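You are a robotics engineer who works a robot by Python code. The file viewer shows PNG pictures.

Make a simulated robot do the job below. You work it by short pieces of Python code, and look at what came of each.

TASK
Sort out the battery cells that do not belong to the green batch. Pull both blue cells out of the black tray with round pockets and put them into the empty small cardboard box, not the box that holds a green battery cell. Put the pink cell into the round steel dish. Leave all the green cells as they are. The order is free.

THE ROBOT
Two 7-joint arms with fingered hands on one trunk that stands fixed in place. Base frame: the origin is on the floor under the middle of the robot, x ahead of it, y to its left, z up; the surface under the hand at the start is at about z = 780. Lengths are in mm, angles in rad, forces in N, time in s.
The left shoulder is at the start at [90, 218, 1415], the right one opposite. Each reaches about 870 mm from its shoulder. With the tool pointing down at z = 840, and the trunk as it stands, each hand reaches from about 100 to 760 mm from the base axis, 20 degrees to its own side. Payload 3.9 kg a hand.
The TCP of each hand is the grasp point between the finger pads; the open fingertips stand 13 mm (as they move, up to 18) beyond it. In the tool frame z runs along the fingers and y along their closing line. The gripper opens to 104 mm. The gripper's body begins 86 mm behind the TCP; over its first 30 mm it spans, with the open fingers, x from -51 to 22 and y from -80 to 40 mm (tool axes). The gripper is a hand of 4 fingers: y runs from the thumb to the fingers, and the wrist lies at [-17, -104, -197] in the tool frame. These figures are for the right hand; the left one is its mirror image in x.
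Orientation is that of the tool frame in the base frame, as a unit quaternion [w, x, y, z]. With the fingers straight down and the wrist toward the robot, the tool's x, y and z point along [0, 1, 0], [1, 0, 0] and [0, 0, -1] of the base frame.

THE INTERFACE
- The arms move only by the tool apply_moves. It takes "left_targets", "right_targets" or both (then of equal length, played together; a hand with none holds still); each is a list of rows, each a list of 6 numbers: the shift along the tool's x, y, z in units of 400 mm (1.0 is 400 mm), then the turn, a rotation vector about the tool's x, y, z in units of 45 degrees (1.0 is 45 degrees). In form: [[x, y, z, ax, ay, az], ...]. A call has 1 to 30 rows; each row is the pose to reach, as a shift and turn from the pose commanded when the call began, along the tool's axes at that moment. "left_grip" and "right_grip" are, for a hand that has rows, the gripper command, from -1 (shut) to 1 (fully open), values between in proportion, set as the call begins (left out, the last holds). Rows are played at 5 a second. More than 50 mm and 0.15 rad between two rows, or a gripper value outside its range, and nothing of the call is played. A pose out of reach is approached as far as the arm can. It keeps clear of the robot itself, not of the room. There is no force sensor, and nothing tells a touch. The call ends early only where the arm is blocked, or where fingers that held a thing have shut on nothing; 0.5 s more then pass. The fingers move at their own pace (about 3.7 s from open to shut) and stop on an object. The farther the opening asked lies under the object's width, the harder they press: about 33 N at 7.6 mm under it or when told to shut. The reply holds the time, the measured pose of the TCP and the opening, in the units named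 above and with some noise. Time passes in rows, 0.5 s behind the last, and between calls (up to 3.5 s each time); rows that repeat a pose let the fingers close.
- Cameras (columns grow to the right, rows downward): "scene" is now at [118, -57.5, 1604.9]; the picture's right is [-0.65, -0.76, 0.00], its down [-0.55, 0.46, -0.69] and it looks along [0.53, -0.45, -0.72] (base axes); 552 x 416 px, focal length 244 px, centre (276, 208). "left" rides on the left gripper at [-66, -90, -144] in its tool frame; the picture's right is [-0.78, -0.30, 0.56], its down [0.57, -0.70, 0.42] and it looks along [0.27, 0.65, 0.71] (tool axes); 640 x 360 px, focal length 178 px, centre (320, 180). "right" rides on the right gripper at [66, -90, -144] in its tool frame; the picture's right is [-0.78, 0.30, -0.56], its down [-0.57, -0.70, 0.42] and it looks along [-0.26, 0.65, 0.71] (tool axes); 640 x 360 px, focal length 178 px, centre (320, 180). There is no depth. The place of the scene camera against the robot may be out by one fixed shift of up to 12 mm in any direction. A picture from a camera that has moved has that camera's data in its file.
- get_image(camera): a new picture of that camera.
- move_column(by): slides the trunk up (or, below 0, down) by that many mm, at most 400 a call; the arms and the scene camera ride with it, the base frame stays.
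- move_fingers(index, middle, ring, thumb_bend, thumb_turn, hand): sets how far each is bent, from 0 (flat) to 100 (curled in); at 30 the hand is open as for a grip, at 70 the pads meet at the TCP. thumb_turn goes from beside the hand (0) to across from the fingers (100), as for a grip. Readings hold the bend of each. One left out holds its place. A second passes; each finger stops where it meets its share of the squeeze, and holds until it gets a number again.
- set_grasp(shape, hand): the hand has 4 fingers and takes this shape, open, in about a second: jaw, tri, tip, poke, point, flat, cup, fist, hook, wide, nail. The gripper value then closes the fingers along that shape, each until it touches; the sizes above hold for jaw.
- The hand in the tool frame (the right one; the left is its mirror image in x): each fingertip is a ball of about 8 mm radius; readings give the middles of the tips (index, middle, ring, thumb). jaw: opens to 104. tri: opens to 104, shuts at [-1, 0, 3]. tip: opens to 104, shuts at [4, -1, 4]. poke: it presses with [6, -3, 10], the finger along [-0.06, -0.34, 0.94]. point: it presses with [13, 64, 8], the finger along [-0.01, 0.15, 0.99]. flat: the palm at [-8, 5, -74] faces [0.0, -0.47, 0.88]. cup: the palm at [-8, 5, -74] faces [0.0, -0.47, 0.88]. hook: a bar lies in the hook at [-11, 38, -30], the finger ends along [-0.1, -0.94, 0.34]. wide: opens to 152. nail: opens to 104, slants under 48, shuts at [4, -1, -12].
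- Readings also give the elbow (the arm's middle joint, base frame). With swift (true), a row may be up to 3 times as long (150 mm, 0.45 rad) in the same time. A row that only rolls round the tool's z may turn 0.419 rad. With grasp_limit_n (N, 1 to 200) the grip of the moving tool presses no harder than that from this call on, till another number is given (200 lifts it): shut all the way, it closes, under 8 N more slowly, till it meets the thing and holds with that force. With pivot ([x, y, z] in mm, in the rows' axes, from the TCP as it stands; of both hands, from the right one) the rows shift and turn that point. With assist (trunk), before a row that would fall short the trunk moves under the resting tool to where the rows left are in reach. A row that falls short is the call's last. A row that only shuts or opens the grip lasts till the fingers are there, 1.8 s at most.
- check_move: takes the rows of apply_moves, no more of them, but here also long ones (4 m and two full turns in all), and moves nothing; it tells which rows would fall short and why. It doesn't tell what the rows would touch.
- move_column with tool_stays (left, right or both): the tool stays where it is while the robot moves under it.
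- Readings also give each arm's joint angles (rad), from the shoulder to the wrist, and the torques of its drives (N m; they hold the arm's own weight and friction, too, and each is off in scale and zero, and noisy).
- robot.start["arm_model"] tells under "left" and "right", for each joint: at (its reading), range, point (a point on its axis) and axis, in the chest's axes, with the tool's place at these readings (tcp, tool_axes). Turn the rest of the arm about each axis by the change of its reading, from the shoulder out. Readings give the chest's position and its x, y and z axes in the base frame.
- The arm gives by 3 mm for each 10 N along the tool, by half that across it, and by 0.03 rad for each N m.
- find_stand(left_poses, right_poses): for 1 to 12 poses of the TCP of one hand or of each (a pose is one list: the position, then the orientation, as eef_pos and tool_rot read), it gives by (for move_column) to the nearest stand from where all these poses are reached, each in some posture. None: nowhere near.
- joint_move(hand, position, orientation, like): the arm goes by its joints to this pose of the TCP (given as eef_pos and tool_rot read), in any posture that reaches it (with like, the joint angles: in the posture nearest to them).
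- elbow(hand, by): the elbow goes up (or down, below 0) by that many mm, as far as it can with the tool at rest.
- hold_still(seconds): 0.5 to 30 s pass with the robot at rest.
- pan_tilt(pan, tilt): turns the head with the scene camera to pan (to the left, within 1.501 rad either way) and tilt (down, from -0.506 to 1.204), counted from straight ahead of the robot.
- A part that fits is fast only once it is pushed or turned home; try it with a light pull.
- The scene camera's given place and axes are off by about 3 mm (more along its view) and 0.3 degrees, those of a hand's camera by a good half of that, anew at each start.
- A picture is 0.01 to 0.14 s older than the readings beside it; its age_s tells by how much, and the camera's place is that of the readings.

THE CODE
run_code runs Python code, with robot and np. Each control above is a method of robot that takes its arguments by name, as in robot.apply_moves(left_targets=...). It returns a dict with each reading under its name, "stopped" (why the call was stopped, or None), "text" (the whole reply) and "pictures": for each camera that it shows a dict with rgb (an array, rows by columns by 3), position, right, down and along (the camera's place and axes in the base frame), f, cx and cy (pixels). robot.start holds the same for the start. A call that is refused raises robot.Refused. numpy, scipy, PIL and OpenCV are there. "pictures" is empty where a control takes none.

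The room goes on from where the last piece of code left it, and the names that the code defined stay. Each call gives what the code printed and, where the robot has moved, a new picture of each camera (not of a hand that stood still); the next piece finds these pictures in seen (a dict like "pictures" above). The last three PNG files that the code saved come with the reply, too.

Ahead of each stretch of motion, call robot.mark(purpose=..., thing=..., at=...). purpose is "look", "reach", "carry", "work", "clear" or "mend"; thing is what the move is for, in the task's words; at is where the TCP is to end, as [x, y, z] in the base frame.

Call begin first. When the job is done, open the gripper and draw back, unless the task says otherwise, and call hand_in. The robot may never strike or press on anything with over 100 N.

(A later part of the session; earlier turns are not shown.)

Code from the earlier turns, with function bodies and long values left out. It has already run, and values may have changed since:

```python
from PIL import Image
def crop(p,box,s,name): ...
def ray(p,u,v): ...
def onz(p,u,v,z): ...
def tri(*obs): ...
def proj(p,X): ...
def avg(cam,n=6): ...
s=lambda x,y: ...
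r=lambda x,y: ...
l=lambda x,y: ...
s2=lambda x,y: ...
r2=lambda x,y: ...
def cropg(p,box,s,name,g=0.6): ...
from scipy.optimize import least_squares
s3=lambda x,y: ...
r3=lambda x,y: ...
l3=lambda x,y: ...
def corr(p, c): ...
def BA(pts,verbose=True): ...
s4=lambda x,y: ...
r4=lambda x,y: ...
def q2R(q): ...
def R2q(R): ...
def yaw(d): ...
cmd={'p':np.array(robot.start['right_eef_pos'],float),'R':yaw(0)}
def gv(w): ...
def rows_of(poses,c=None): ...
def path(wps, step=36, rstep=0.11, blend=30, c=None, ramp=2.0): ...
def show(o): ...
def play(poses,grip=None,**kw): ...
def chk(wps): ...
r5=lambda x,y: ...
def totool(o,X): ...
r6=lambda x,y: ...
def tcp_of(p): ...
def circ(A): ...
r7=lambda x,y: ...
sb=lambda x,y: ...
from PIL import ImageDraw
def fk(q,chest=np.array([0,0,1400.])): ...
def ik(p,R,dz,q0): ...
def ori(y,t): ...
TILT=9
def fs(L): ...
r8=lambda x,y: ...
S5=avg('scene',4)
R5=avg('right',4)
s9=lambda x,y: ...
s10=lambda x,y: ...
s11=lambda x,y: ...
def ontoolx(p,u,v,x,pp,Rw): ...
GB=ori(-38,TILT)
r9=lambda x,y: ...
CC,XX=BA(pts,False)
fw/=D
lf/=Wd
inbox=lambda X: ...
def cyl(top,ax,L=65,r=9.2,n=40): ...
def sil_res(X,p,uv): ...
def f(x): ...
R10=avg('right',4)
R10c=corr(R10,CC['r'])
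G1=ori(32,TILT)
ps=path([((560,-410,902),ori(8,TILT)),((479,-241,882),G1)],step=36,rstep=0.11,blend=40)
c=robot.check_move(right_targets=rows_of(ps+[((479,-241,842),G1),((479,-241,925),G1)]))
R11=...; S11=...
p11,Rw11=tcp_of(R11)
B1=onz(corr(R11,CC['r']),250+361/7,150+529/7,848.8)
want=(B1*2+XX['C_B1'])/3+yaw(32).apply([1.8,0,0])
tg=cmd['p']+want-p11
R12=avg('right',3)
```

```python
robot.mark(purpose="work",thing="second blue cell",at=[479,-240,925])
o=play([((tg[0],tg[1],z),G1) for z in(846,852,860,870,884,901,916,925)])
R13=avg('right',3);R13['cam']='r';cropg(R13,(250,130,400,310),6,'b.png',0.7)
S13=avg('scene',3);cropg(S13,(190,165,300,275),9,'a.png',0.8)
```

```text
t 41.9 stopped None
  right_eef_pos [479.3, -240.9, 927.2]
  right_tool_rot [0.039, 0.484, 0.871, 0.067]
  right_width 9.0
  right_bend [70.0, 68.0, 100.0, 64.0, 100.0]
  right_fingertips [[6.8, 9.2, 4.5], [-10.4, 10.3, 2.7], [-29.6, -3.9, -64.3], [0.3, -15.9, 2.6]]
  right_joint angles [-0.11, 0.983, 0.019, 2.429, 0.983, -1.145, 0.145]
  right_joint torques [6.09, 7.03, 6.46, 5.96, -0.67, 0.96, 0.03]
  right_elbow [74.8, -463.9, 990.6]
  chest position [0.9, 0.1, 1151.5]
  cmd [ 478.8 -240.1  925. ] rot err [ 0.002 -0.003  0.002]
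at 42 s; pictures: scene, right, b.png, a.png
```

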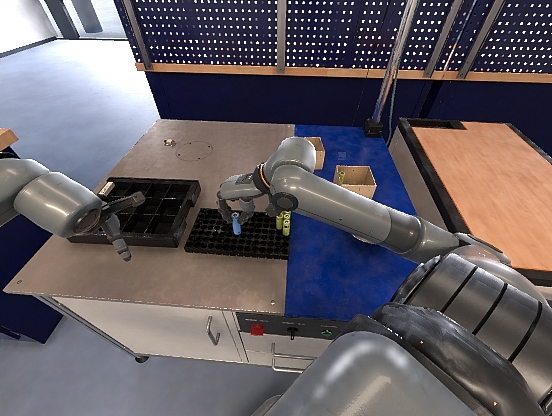

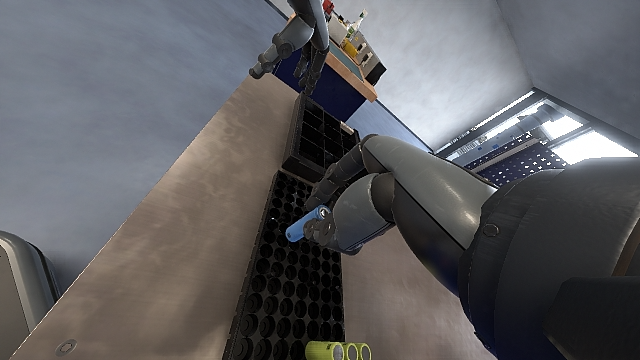

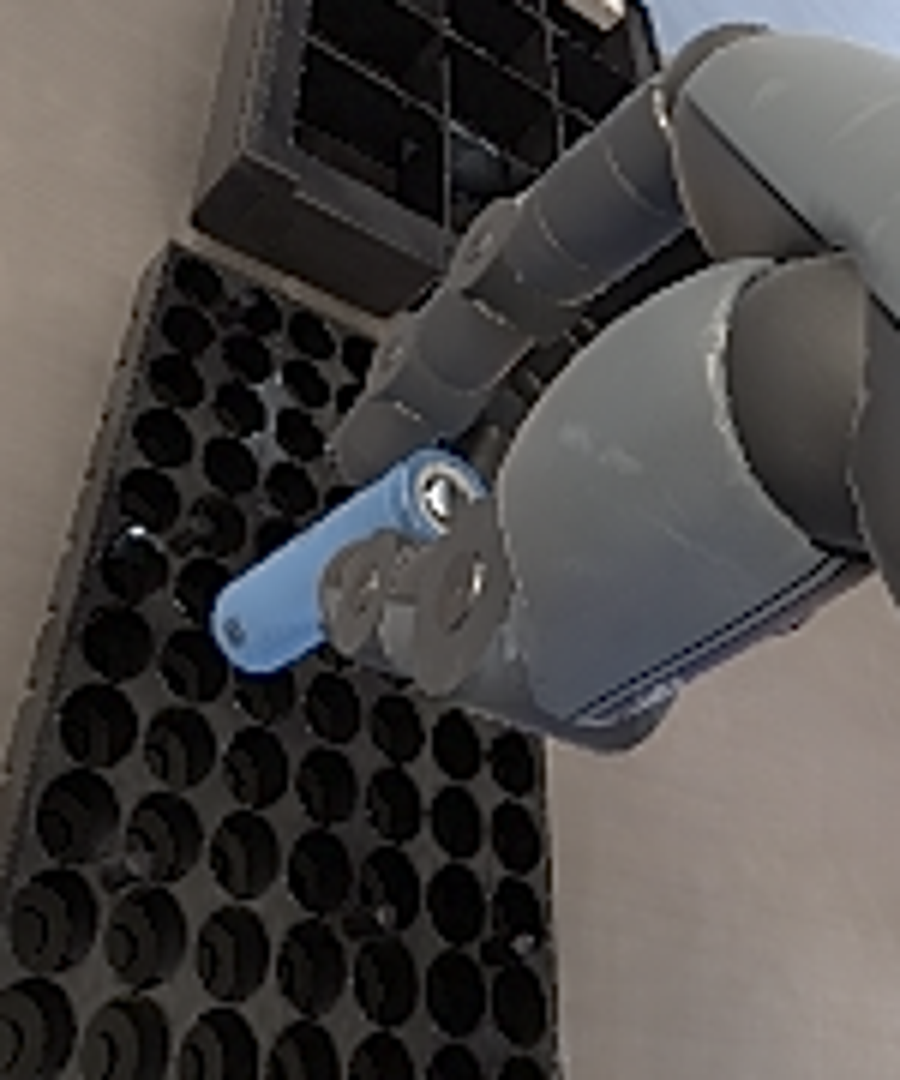

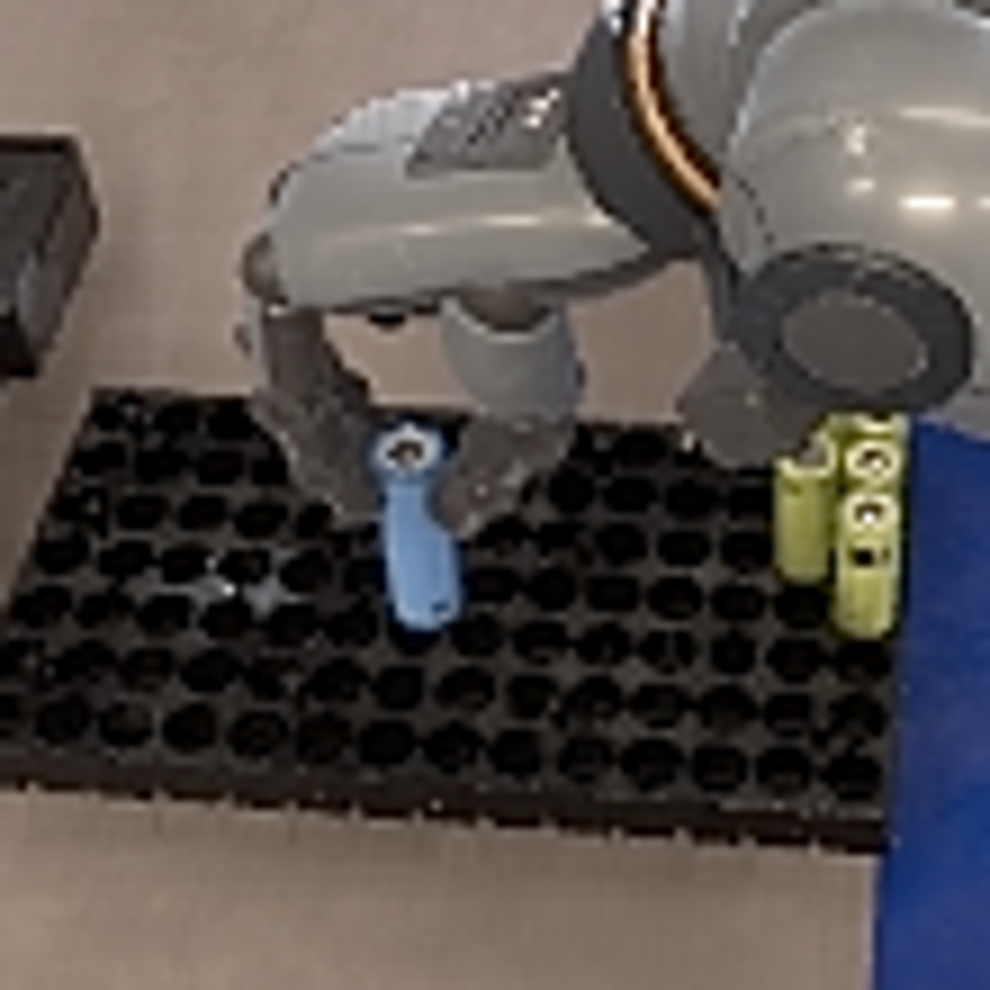

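```python
ps=path([((520,-345,939),ori(17,TILT)),((659.5,-709,935),GB)],step=36,rstep=0.11,blend=30)
c=robot.check_move(right_targets=rows_of(ps+[((660.5,-709.5,841),GB)]));print(len(ps),c['text'])
if 'every row' in c['text']:
    robot.mark(purpose="carry",thing="second blue cell",at=[660,-709,841])
    o=play(ps)
    R14=avg('right',4);R14['cam']='r';cropg(R14,(220,150,420,350),6,'b.png',0.7)
    S14=avg('scene',4);S14['cam']='s'
    print(tcp_of(R14)[0],inbox(tcp_of(R14)[0]),inbox(np.array(o['right_eef_pos'])))
def grid(S,Rr,box,sc,name):
    cropg(S,box,sc,name,0.6);im=Image.open(name);d=ImageDraw.Draw(im);Sc_=corr(S,CC['s']);pp,Rw=tcp_of(Rr)
    for y in range(-20,61,20):
        for z in range(-80,1,20):
            u=(proj(Sc_,pp+Rw.apply([-31,y,z]))-box[:2])*sc
            d.ellipse([u[0]-3,u[1]-3,u[0]+3,u[1]+3],fill='yellow' if y and z else 'red')
    im.save(name)
grid(S11,R11,(205,180,275,250),14,'a.png');grid(S5,R5,(250,180,320,250),14,'c.png')
```

```text
16 every row is in reach
right fingertips at the last pose, as now bent (base frame): [[672.0, -710.0, 839.0], [663.0, -725.0, 840.0], [631.0, -725.0, 904.0], [648.0, -700.0, 836.0]]
t 45.5 stopped None
  right_eef_pos [660.0, -708.1, 937.3]
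  right_tool_rot [0.071, 0.896, 0.436, 0.037]
  right_width 9.0
  right_bend [70.0, 68.0, 100.0, 64.0, 100.0]
  right_fingertips [[6.8, 9.2, 4.5], [-10.4, 10.3, 2.7], [-29.6, -3.9, -64.3], [0.3, -15.9, 2.6]]
  right_joint angles [0.752, 1.0, -0.148, 0.766, 0.625, -0.934, 0.36]
  right_joint torques [13.82, 12.86, 4.01, 8.0, -0.85, 1.03, 0.11]
  right_elbow [262.6, -439.2, 1073.5]
  chest position [0.8, 0.0, 1151.5]
  cmd [ 659.5 -709.   935. ] rot err [-0.003  0.004  0.002]
[ 659.5821 -707.8217  936.206 ] [  4.7 -16.6 936.2] [  5.2 -16.6 937.3]
at 46 s; pictures: scene, right, b.png, a.png, c.png
```

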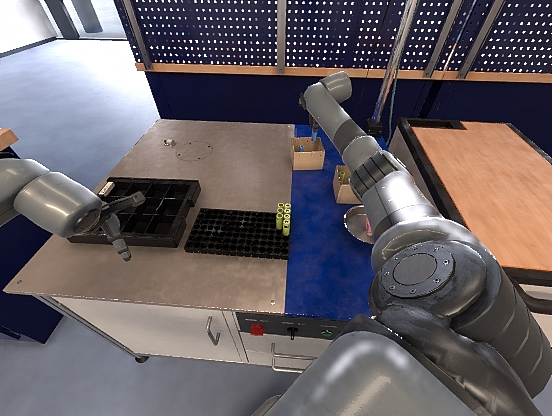

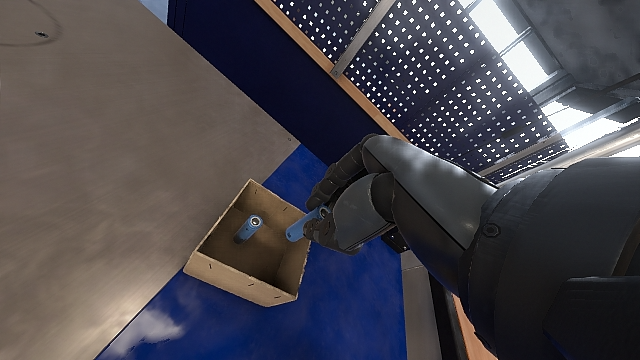

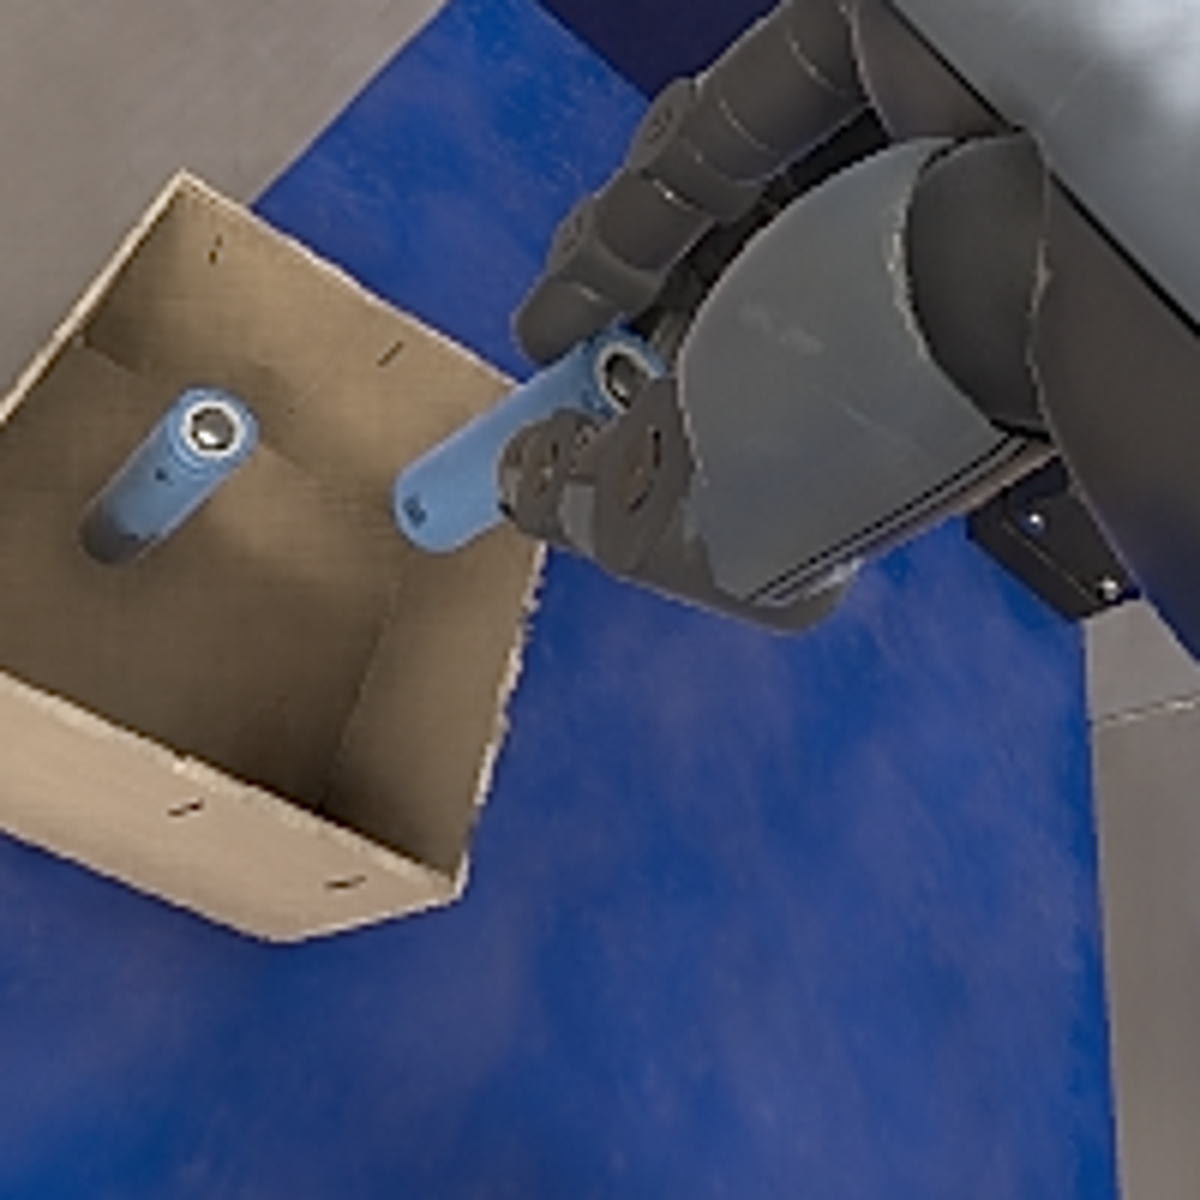

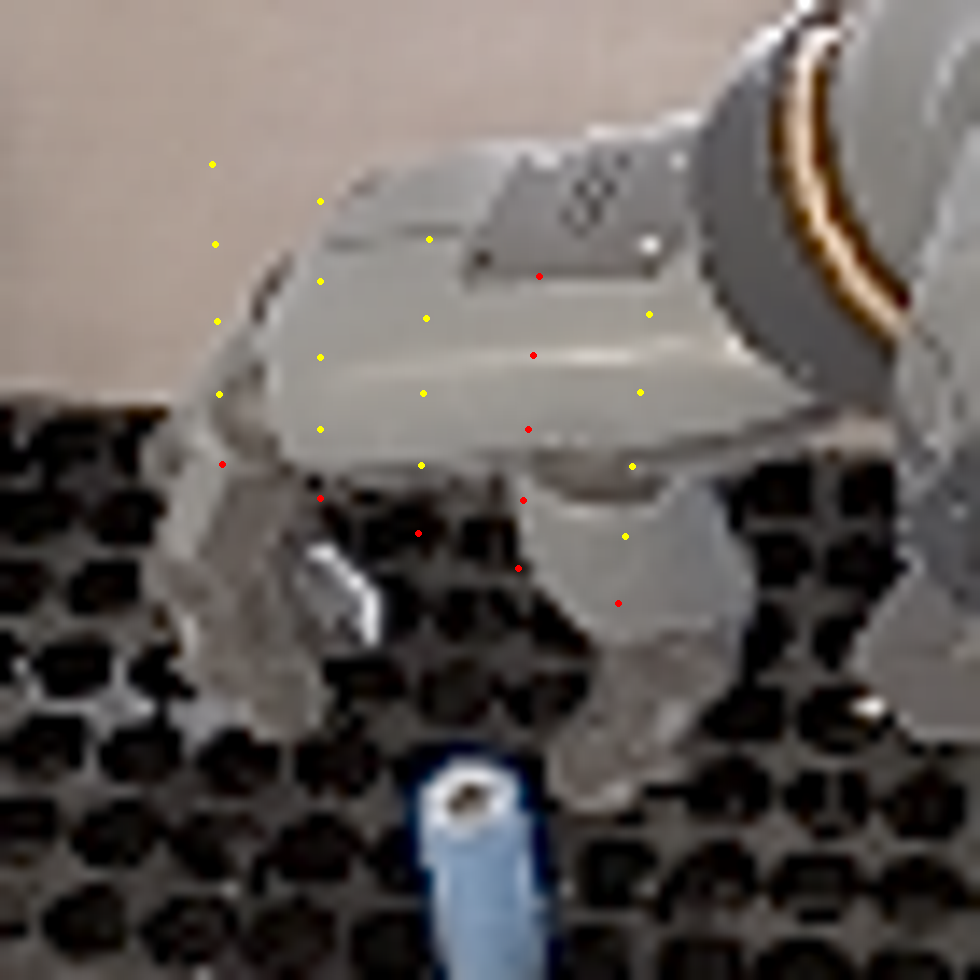

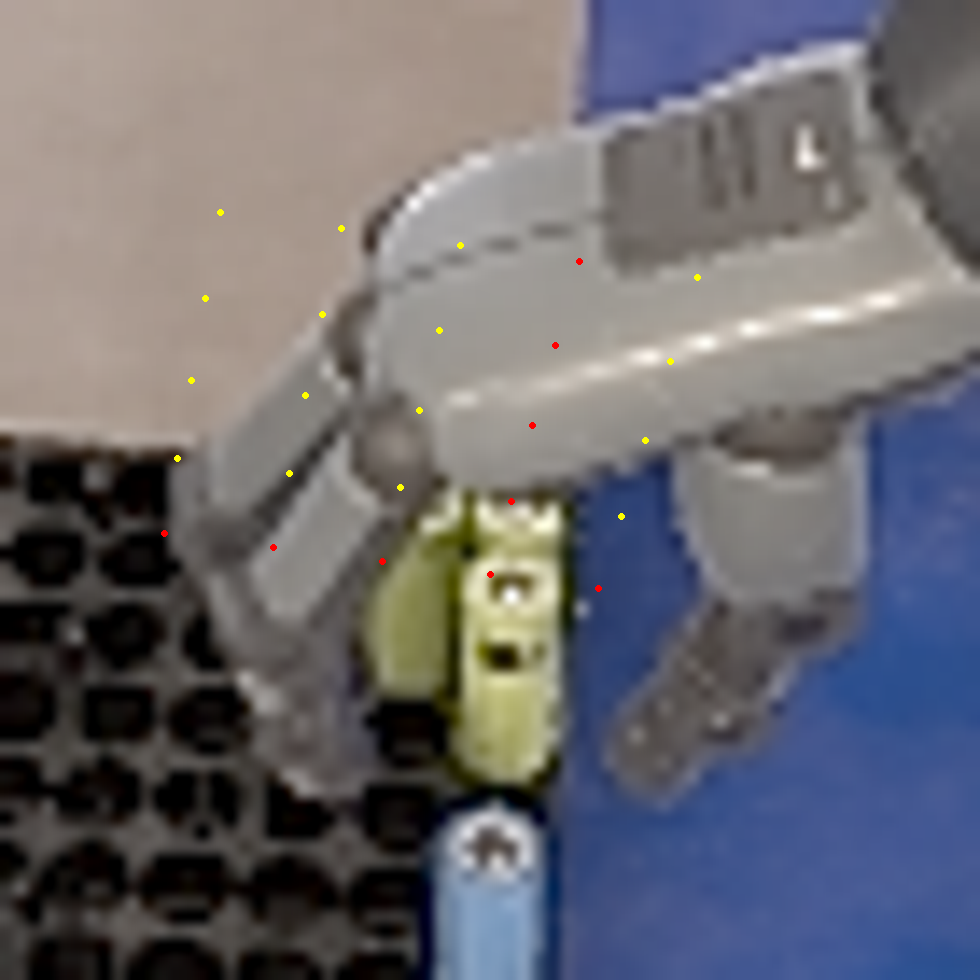

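```python
R14c=corr(R14,CC['r']);S14c=corr(S14,CC['s']);p14,Rw14=tcp_of(R14)
u14=lambda x,y:(220+x/6,150+y/6)
A=tri((R10c,220+450/6,140+533/6),(corr(S11,CC['s']),200+812/8,125+174/8),(R14c,*u14(213,427)));print('cellA',inbox(A[0]),A[1])
print('corners',inbox(onz(R14c,*u14(183,170),858)),inbox(onz(R14c,*u14(463,897),861)))
hp=[u14(*q) for q in[(590,338),(500,403),(430,451),(392,503),(408,540),(437,553),(460,546),(498,520),(622,328),(660,350)]]
def f(x):
    top=x[:3];ax=np.array([x[3],x[4],-1]);X=cyl(top,ax)
    return np.r_[sil_res(X,R14c,hp),proj(R14c,top)-u14(627,374),(top[2]-p14[2]-4.8)*.5]
sol=least_squares(f,np.r_[p14+[0,0,5],0,0],jac=lambda x:np.array([(f(x+h)-f(x-h))/(2*h.sum()) for h in np.diag([.2,.2,.2,.005,.005])]).T)
top=sol.x[:3];ax=np.r_[sol.x[3:],-1];ax/=np.linalg.norm(ax)
print('top',inbox(top),'bottom',inbox(top+65*ax),'lean fw/left',np.degrees(ax@fw),np.degrees(ax@lf),sol.fun.round(2))
```

```text
cellA [ 15.7  20.9 843.6] [1.2, 0.8, 0.7]
corners [ 59.5  58.2 858. ] [-49.3 -57.  861. ]
top [  4.7 -20.6 940.9] bottom [  6.2 -20.4 875.9] lean fw/left 1.355050489664058 0.23430348188635364 [ 0.36  0.29 -0.11  0.   -0.04 -0.03 -0.14  0.34  0.33 -0.42  0.48  0.38 -0.07]
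at 46 s; pictures: none, as the robot has not moved
```

```python
xy=(cmd['p']+3*fw)[:2];print(xy)
robot.mark(purpose="carry",thing="second blue cell",at=[662,-711,840])
o=play([((xy[0],xy[1],z),GB) for z in(928,913,895,877,861,849,842,838.5)])
R15=avg('right',4);R15['cam']='r';cropg(R15,(200,110,410,320),6,'b.png',0.6)
print(inbox(tcp_of(R15)[0]))
```

```text
[ 661.8926 -710.8098]
t 47.5 stopped None
  right_eef_pos [662.0, -711.6, 842.0]
  right_tool_rot [0.073, 0.896, 0.436, 0.036]
  right_width 9.0
  right_bend [70.0, 68.0, 100.0, 64.0, 100.0]
  right_fingertips [[6.8, 9.2, 4.5], [-10.4, 10.3, 2.7], [-29.6, -3.9, -64.3], [0.3, -15.9, 2.6]]
  right_joint angles [0.848, 0.876, -0.239, 0.408, 0.66, -0.66, 0.265]
  right_joint torques [13.67, 10.66, 1.59, 5.95, -0.57, 0.61, -0.01]
  right_elbow [288.3, -408.1, 1068.1]
  chest position [0.5, 0.3, 1149.9]
  cmd [ 661.9 -710.8  838.5] rot err [-0.006  0.001  0.002]
[  8.2 -16.6 842.1]
at 47 s; pictures: scene, right, b.png
```

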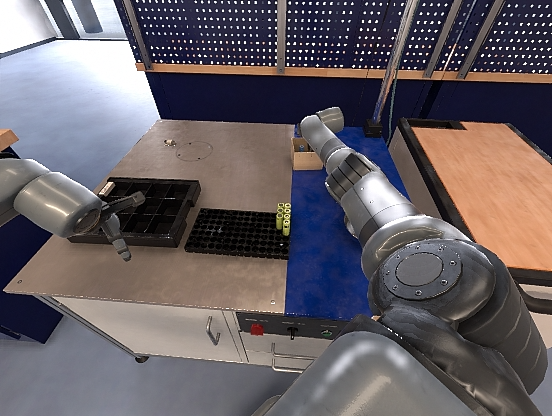

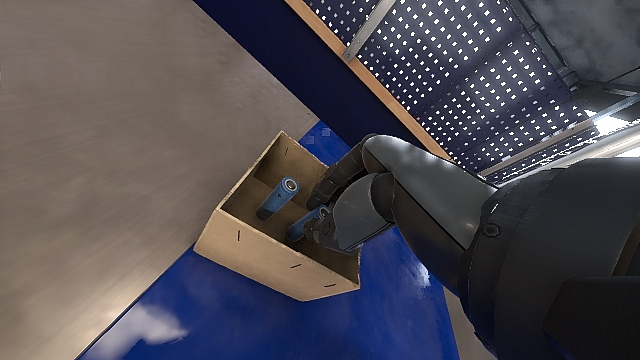

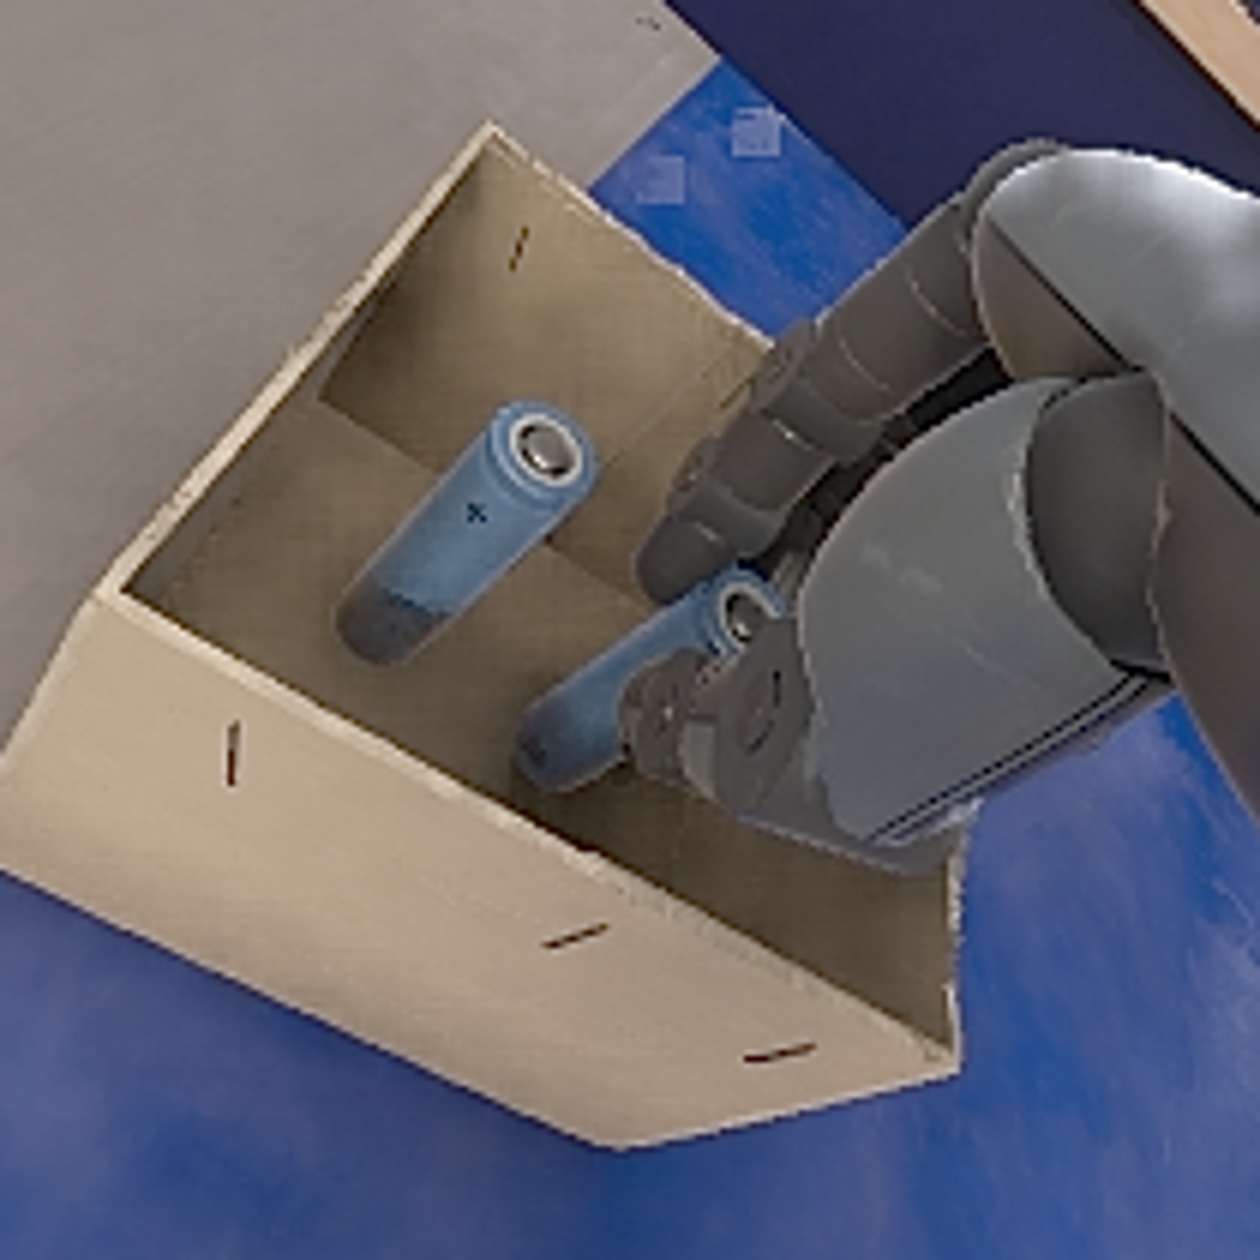

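```python
robot.mark(purpose="clear",thing="second blue cell",at=[662,-711,915])
o=play([((xy[0],xy[1],z),GB) for z in(840,840,840,840,845,858,877,899,915)],grip=gv(28))
R16=avg('right',4);cropg(R16,(180,130,400,340),6,'b.png',0.6)
```

```text
t 49.6 stopped None
  right_eef_pos [661.2, -711.7, 914.6]
  right_tool_rot [0.072, 0.896, 0.436, 0.035]
  right_width 29.1
  right_bend [59.0, 59.0, 95.0, 59.0, 100.0]
  right_fingertips [[9.0, 22.1, 4.4], [-10.4, 22.6, 3.7], [-30.0, -6.8, -53.6], [-0.6, -22.5, 2.6]]
  right_joint angles [0.768, 0.965, -0.147, 0.693, 0.607, -0.878, 0.337]
  right_joint torques [14.68, 12.91, 3.57, 7.44, -0.74, 0.9, 0.03]
  right_elbow [265.8, -437.1, 1066.7]
  chest position [-0.3, 0.0, 1150.8]
  cmd [ 661.9 -710.8  915. ] rot err [-0.003 -0.     0.002]
at 50 s; pictures: scene, right, b.png
```

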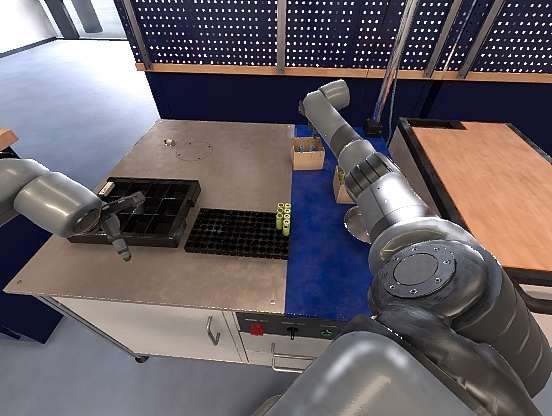

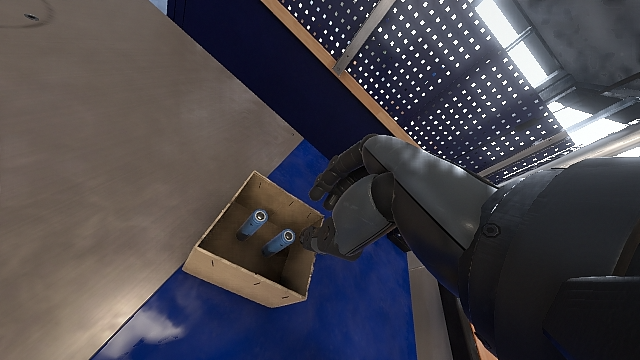

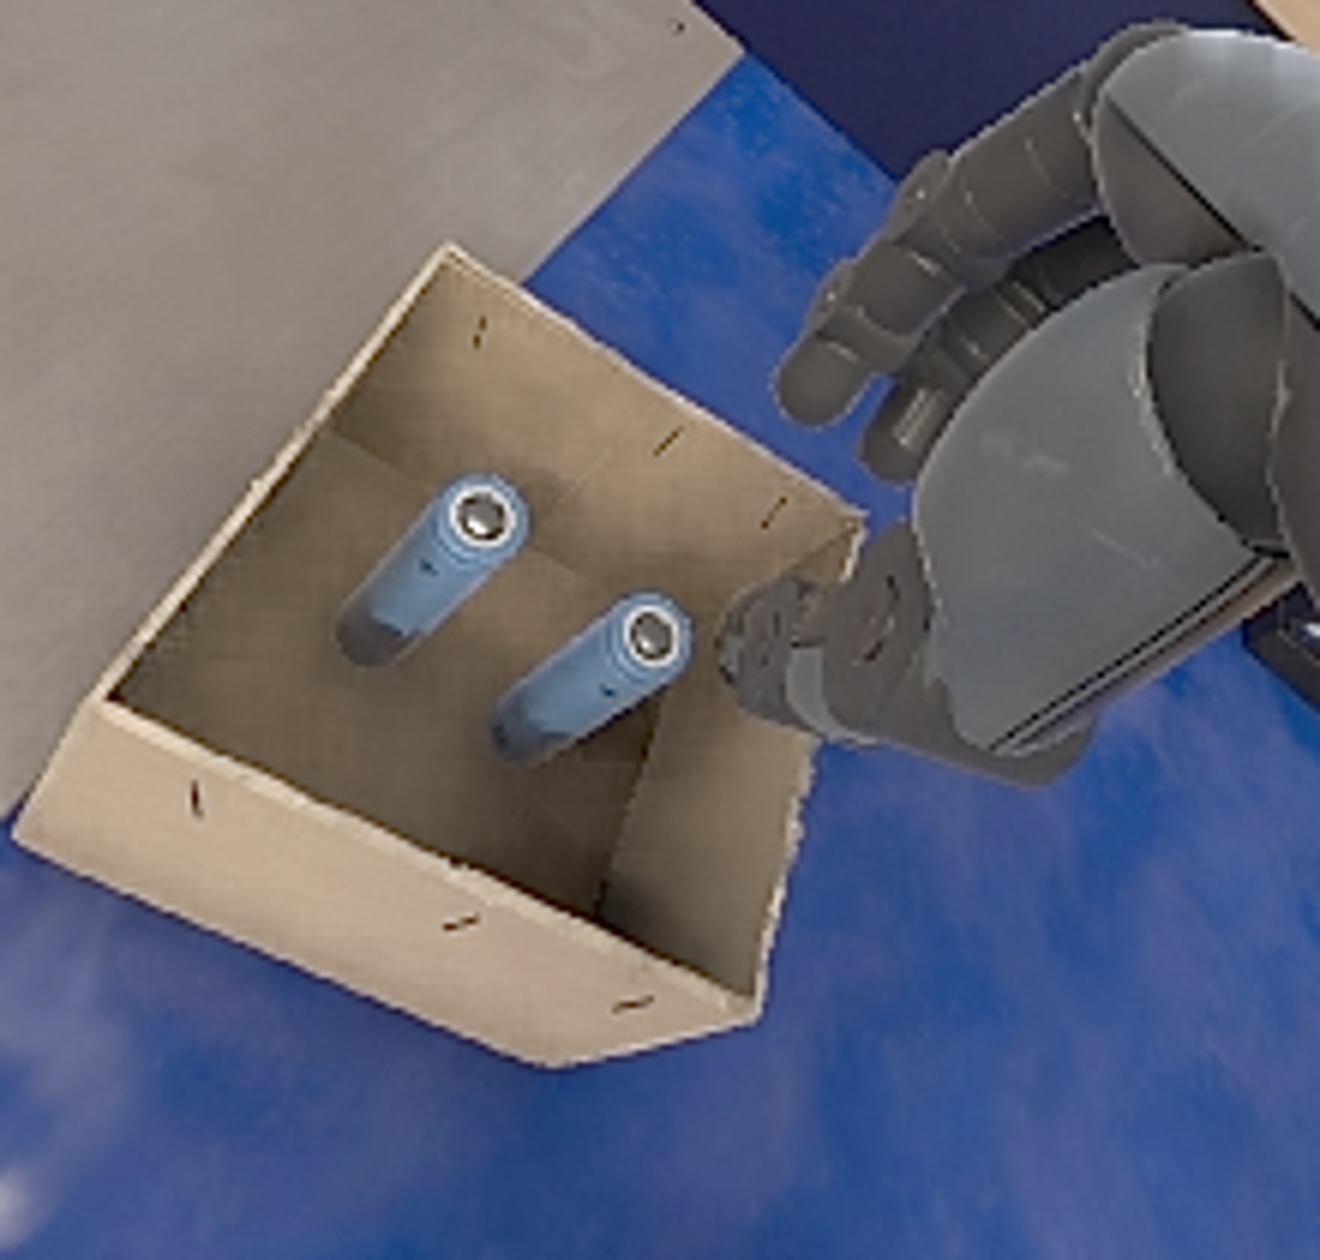

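```python
ps=path([((540,-400,965),ori(-5,TILT))],step=34)
c=robot.check_move(right_targets=rows_of(ps));print(c['text'])
if 'every row' in c['text']:
    robot.mark(purpose="clear",thing="small cardboard box",at=[540,-400,965])
    o=play(ps,grip=1)
S17=avg('scene',4);cropg(S17,(175,115,415,275),6,'a.png',0.8)
cropg(S5,(175,115,415,275),6,'c.png',0.8)
```

```text
every row is in reach
right fingertips at the last pose, as now bent (base frame): [[563.0, -393.0, 965.0], [561.0, -413.0, 965.0], [522.0, -429.0, 1018.0], [518.0, -399.0, 959.0]]
t 52.5 stopped None
  right_eef_pos [539.3, -400.9, 966.6]
  right_tool_rot [0.057, 0.734, 0.674, 0.055]
  right_width 102.9
  right_bend [33.0, 30.0, 95.0, 30.0, 98.0]
  right_fingertips [[12.1, 55.0, 3.5], [-11.4, 59.8, 4.3], [-30.0, -6.8, -53.6], [-0.8, -60.1, 0.7]]
  right_joint angles [-0.026, 0.993, 0.162, 2.189, 0.742, -1.288, 0.52]
  right_joint torques [8.05, 8.95, 6.88, 5.51, -0.83, 0.75, 0.14]
  right_elbow [92.0, -468.3, 997.6]
  chest position [-0.2, -0.1, 1150.4]
  cmd [ 540. -400.  965.] rot err [-0.002  0.004 -0.002]
at 52 s; pictures: scene, right, a.png, c.png
```

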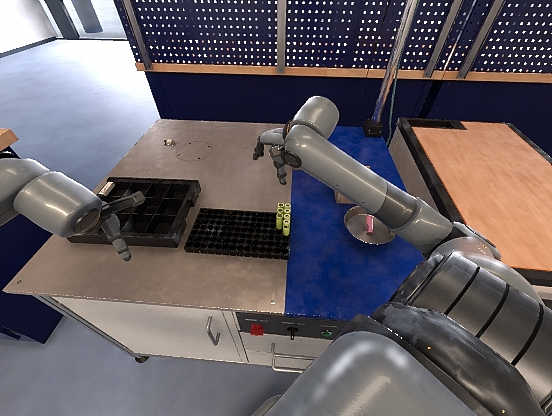

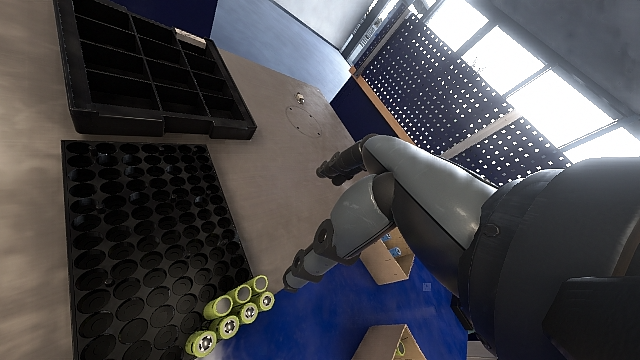

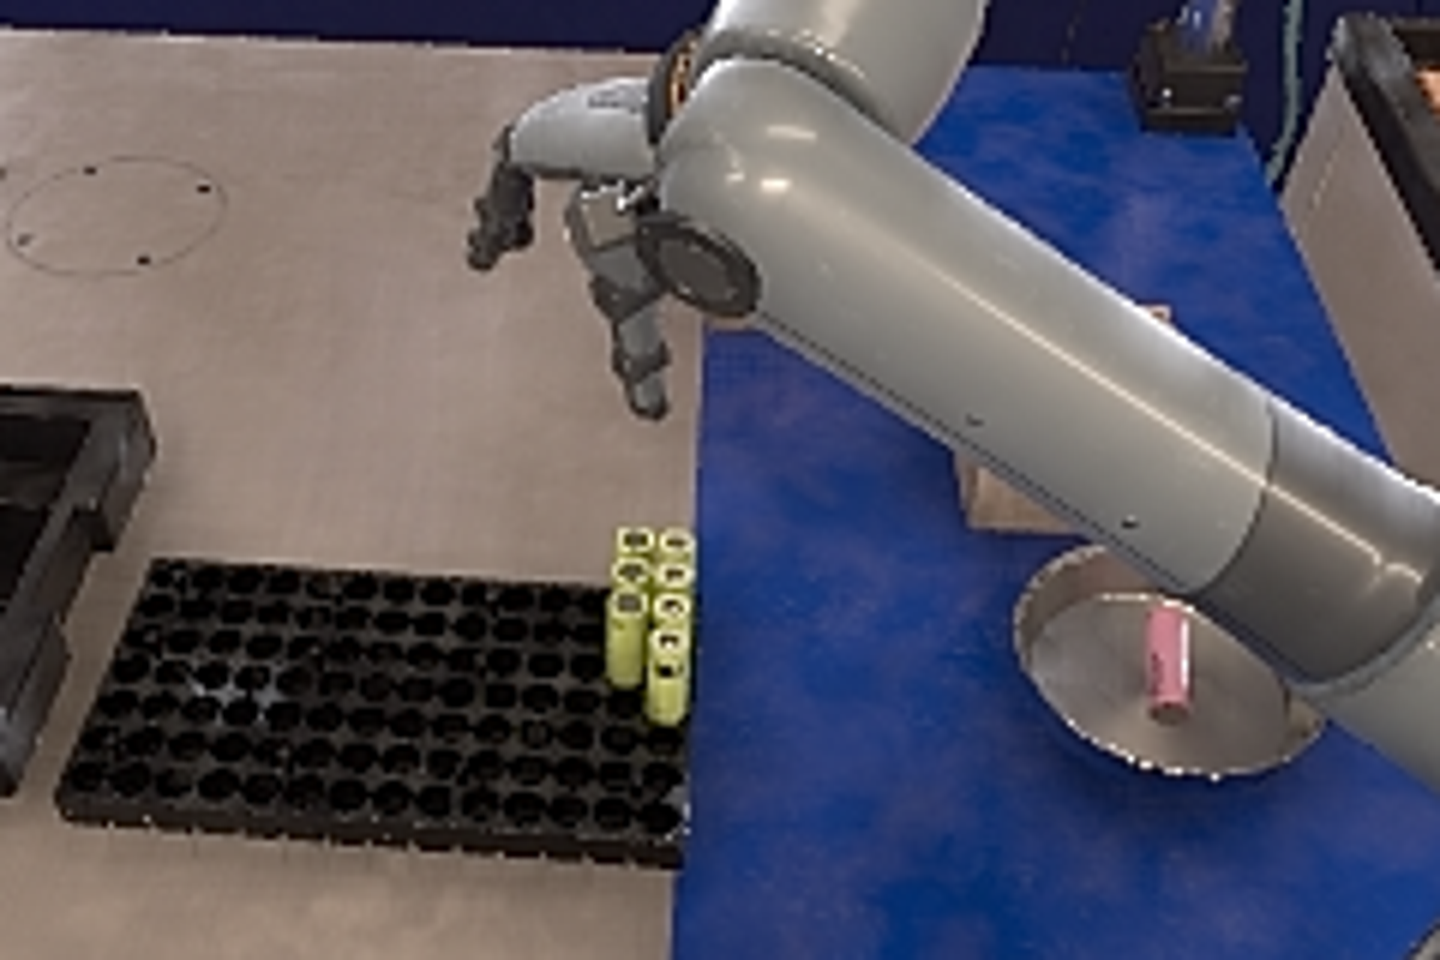

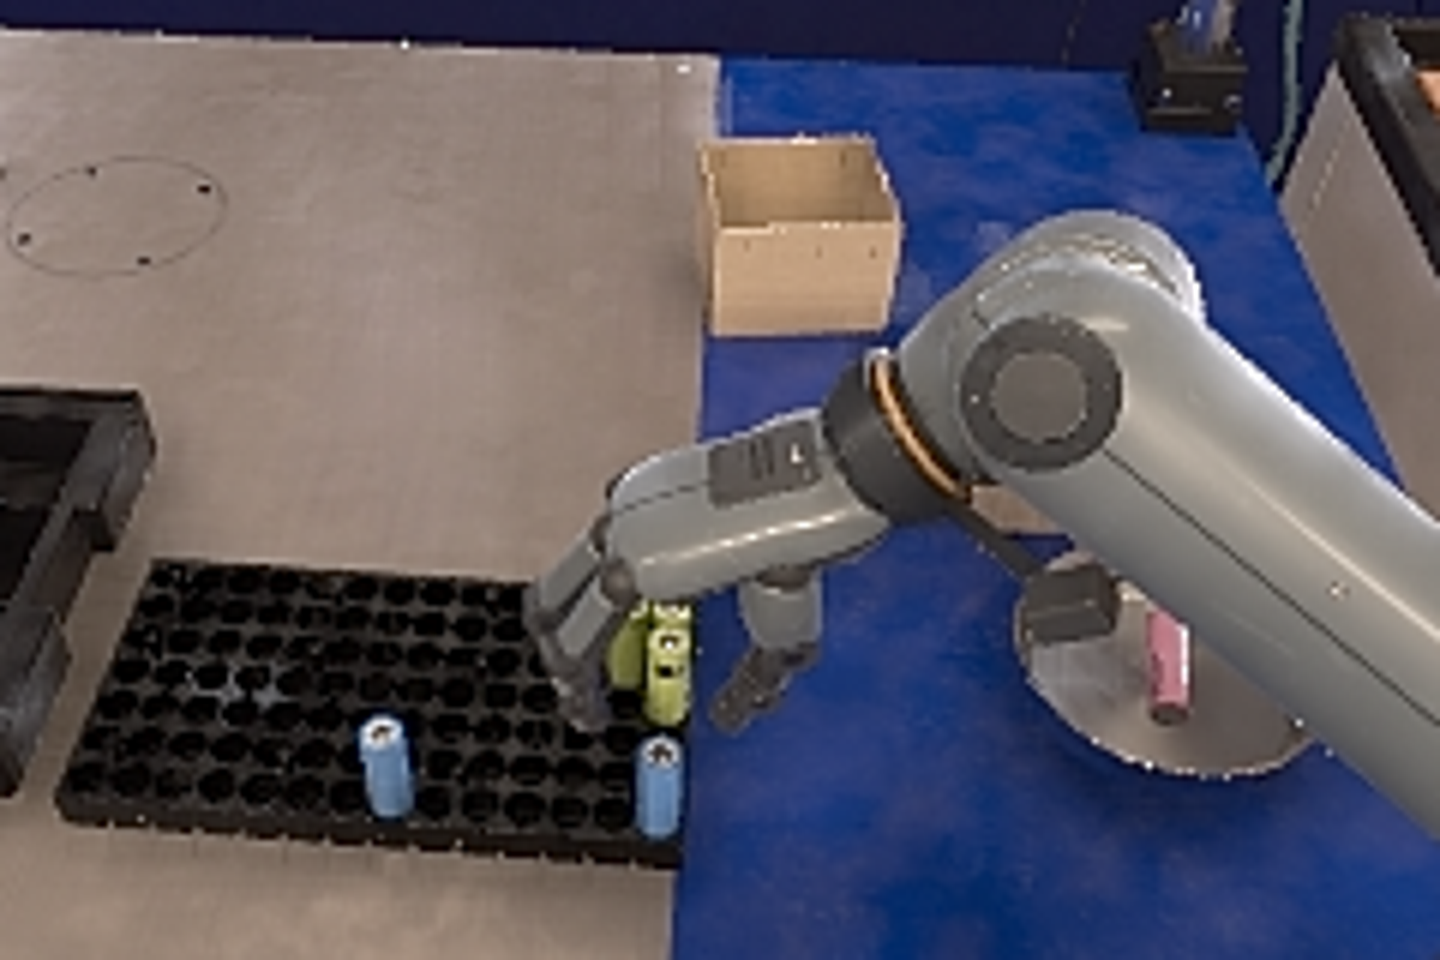

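Request:
hand_in()

```text
Handed in.
```

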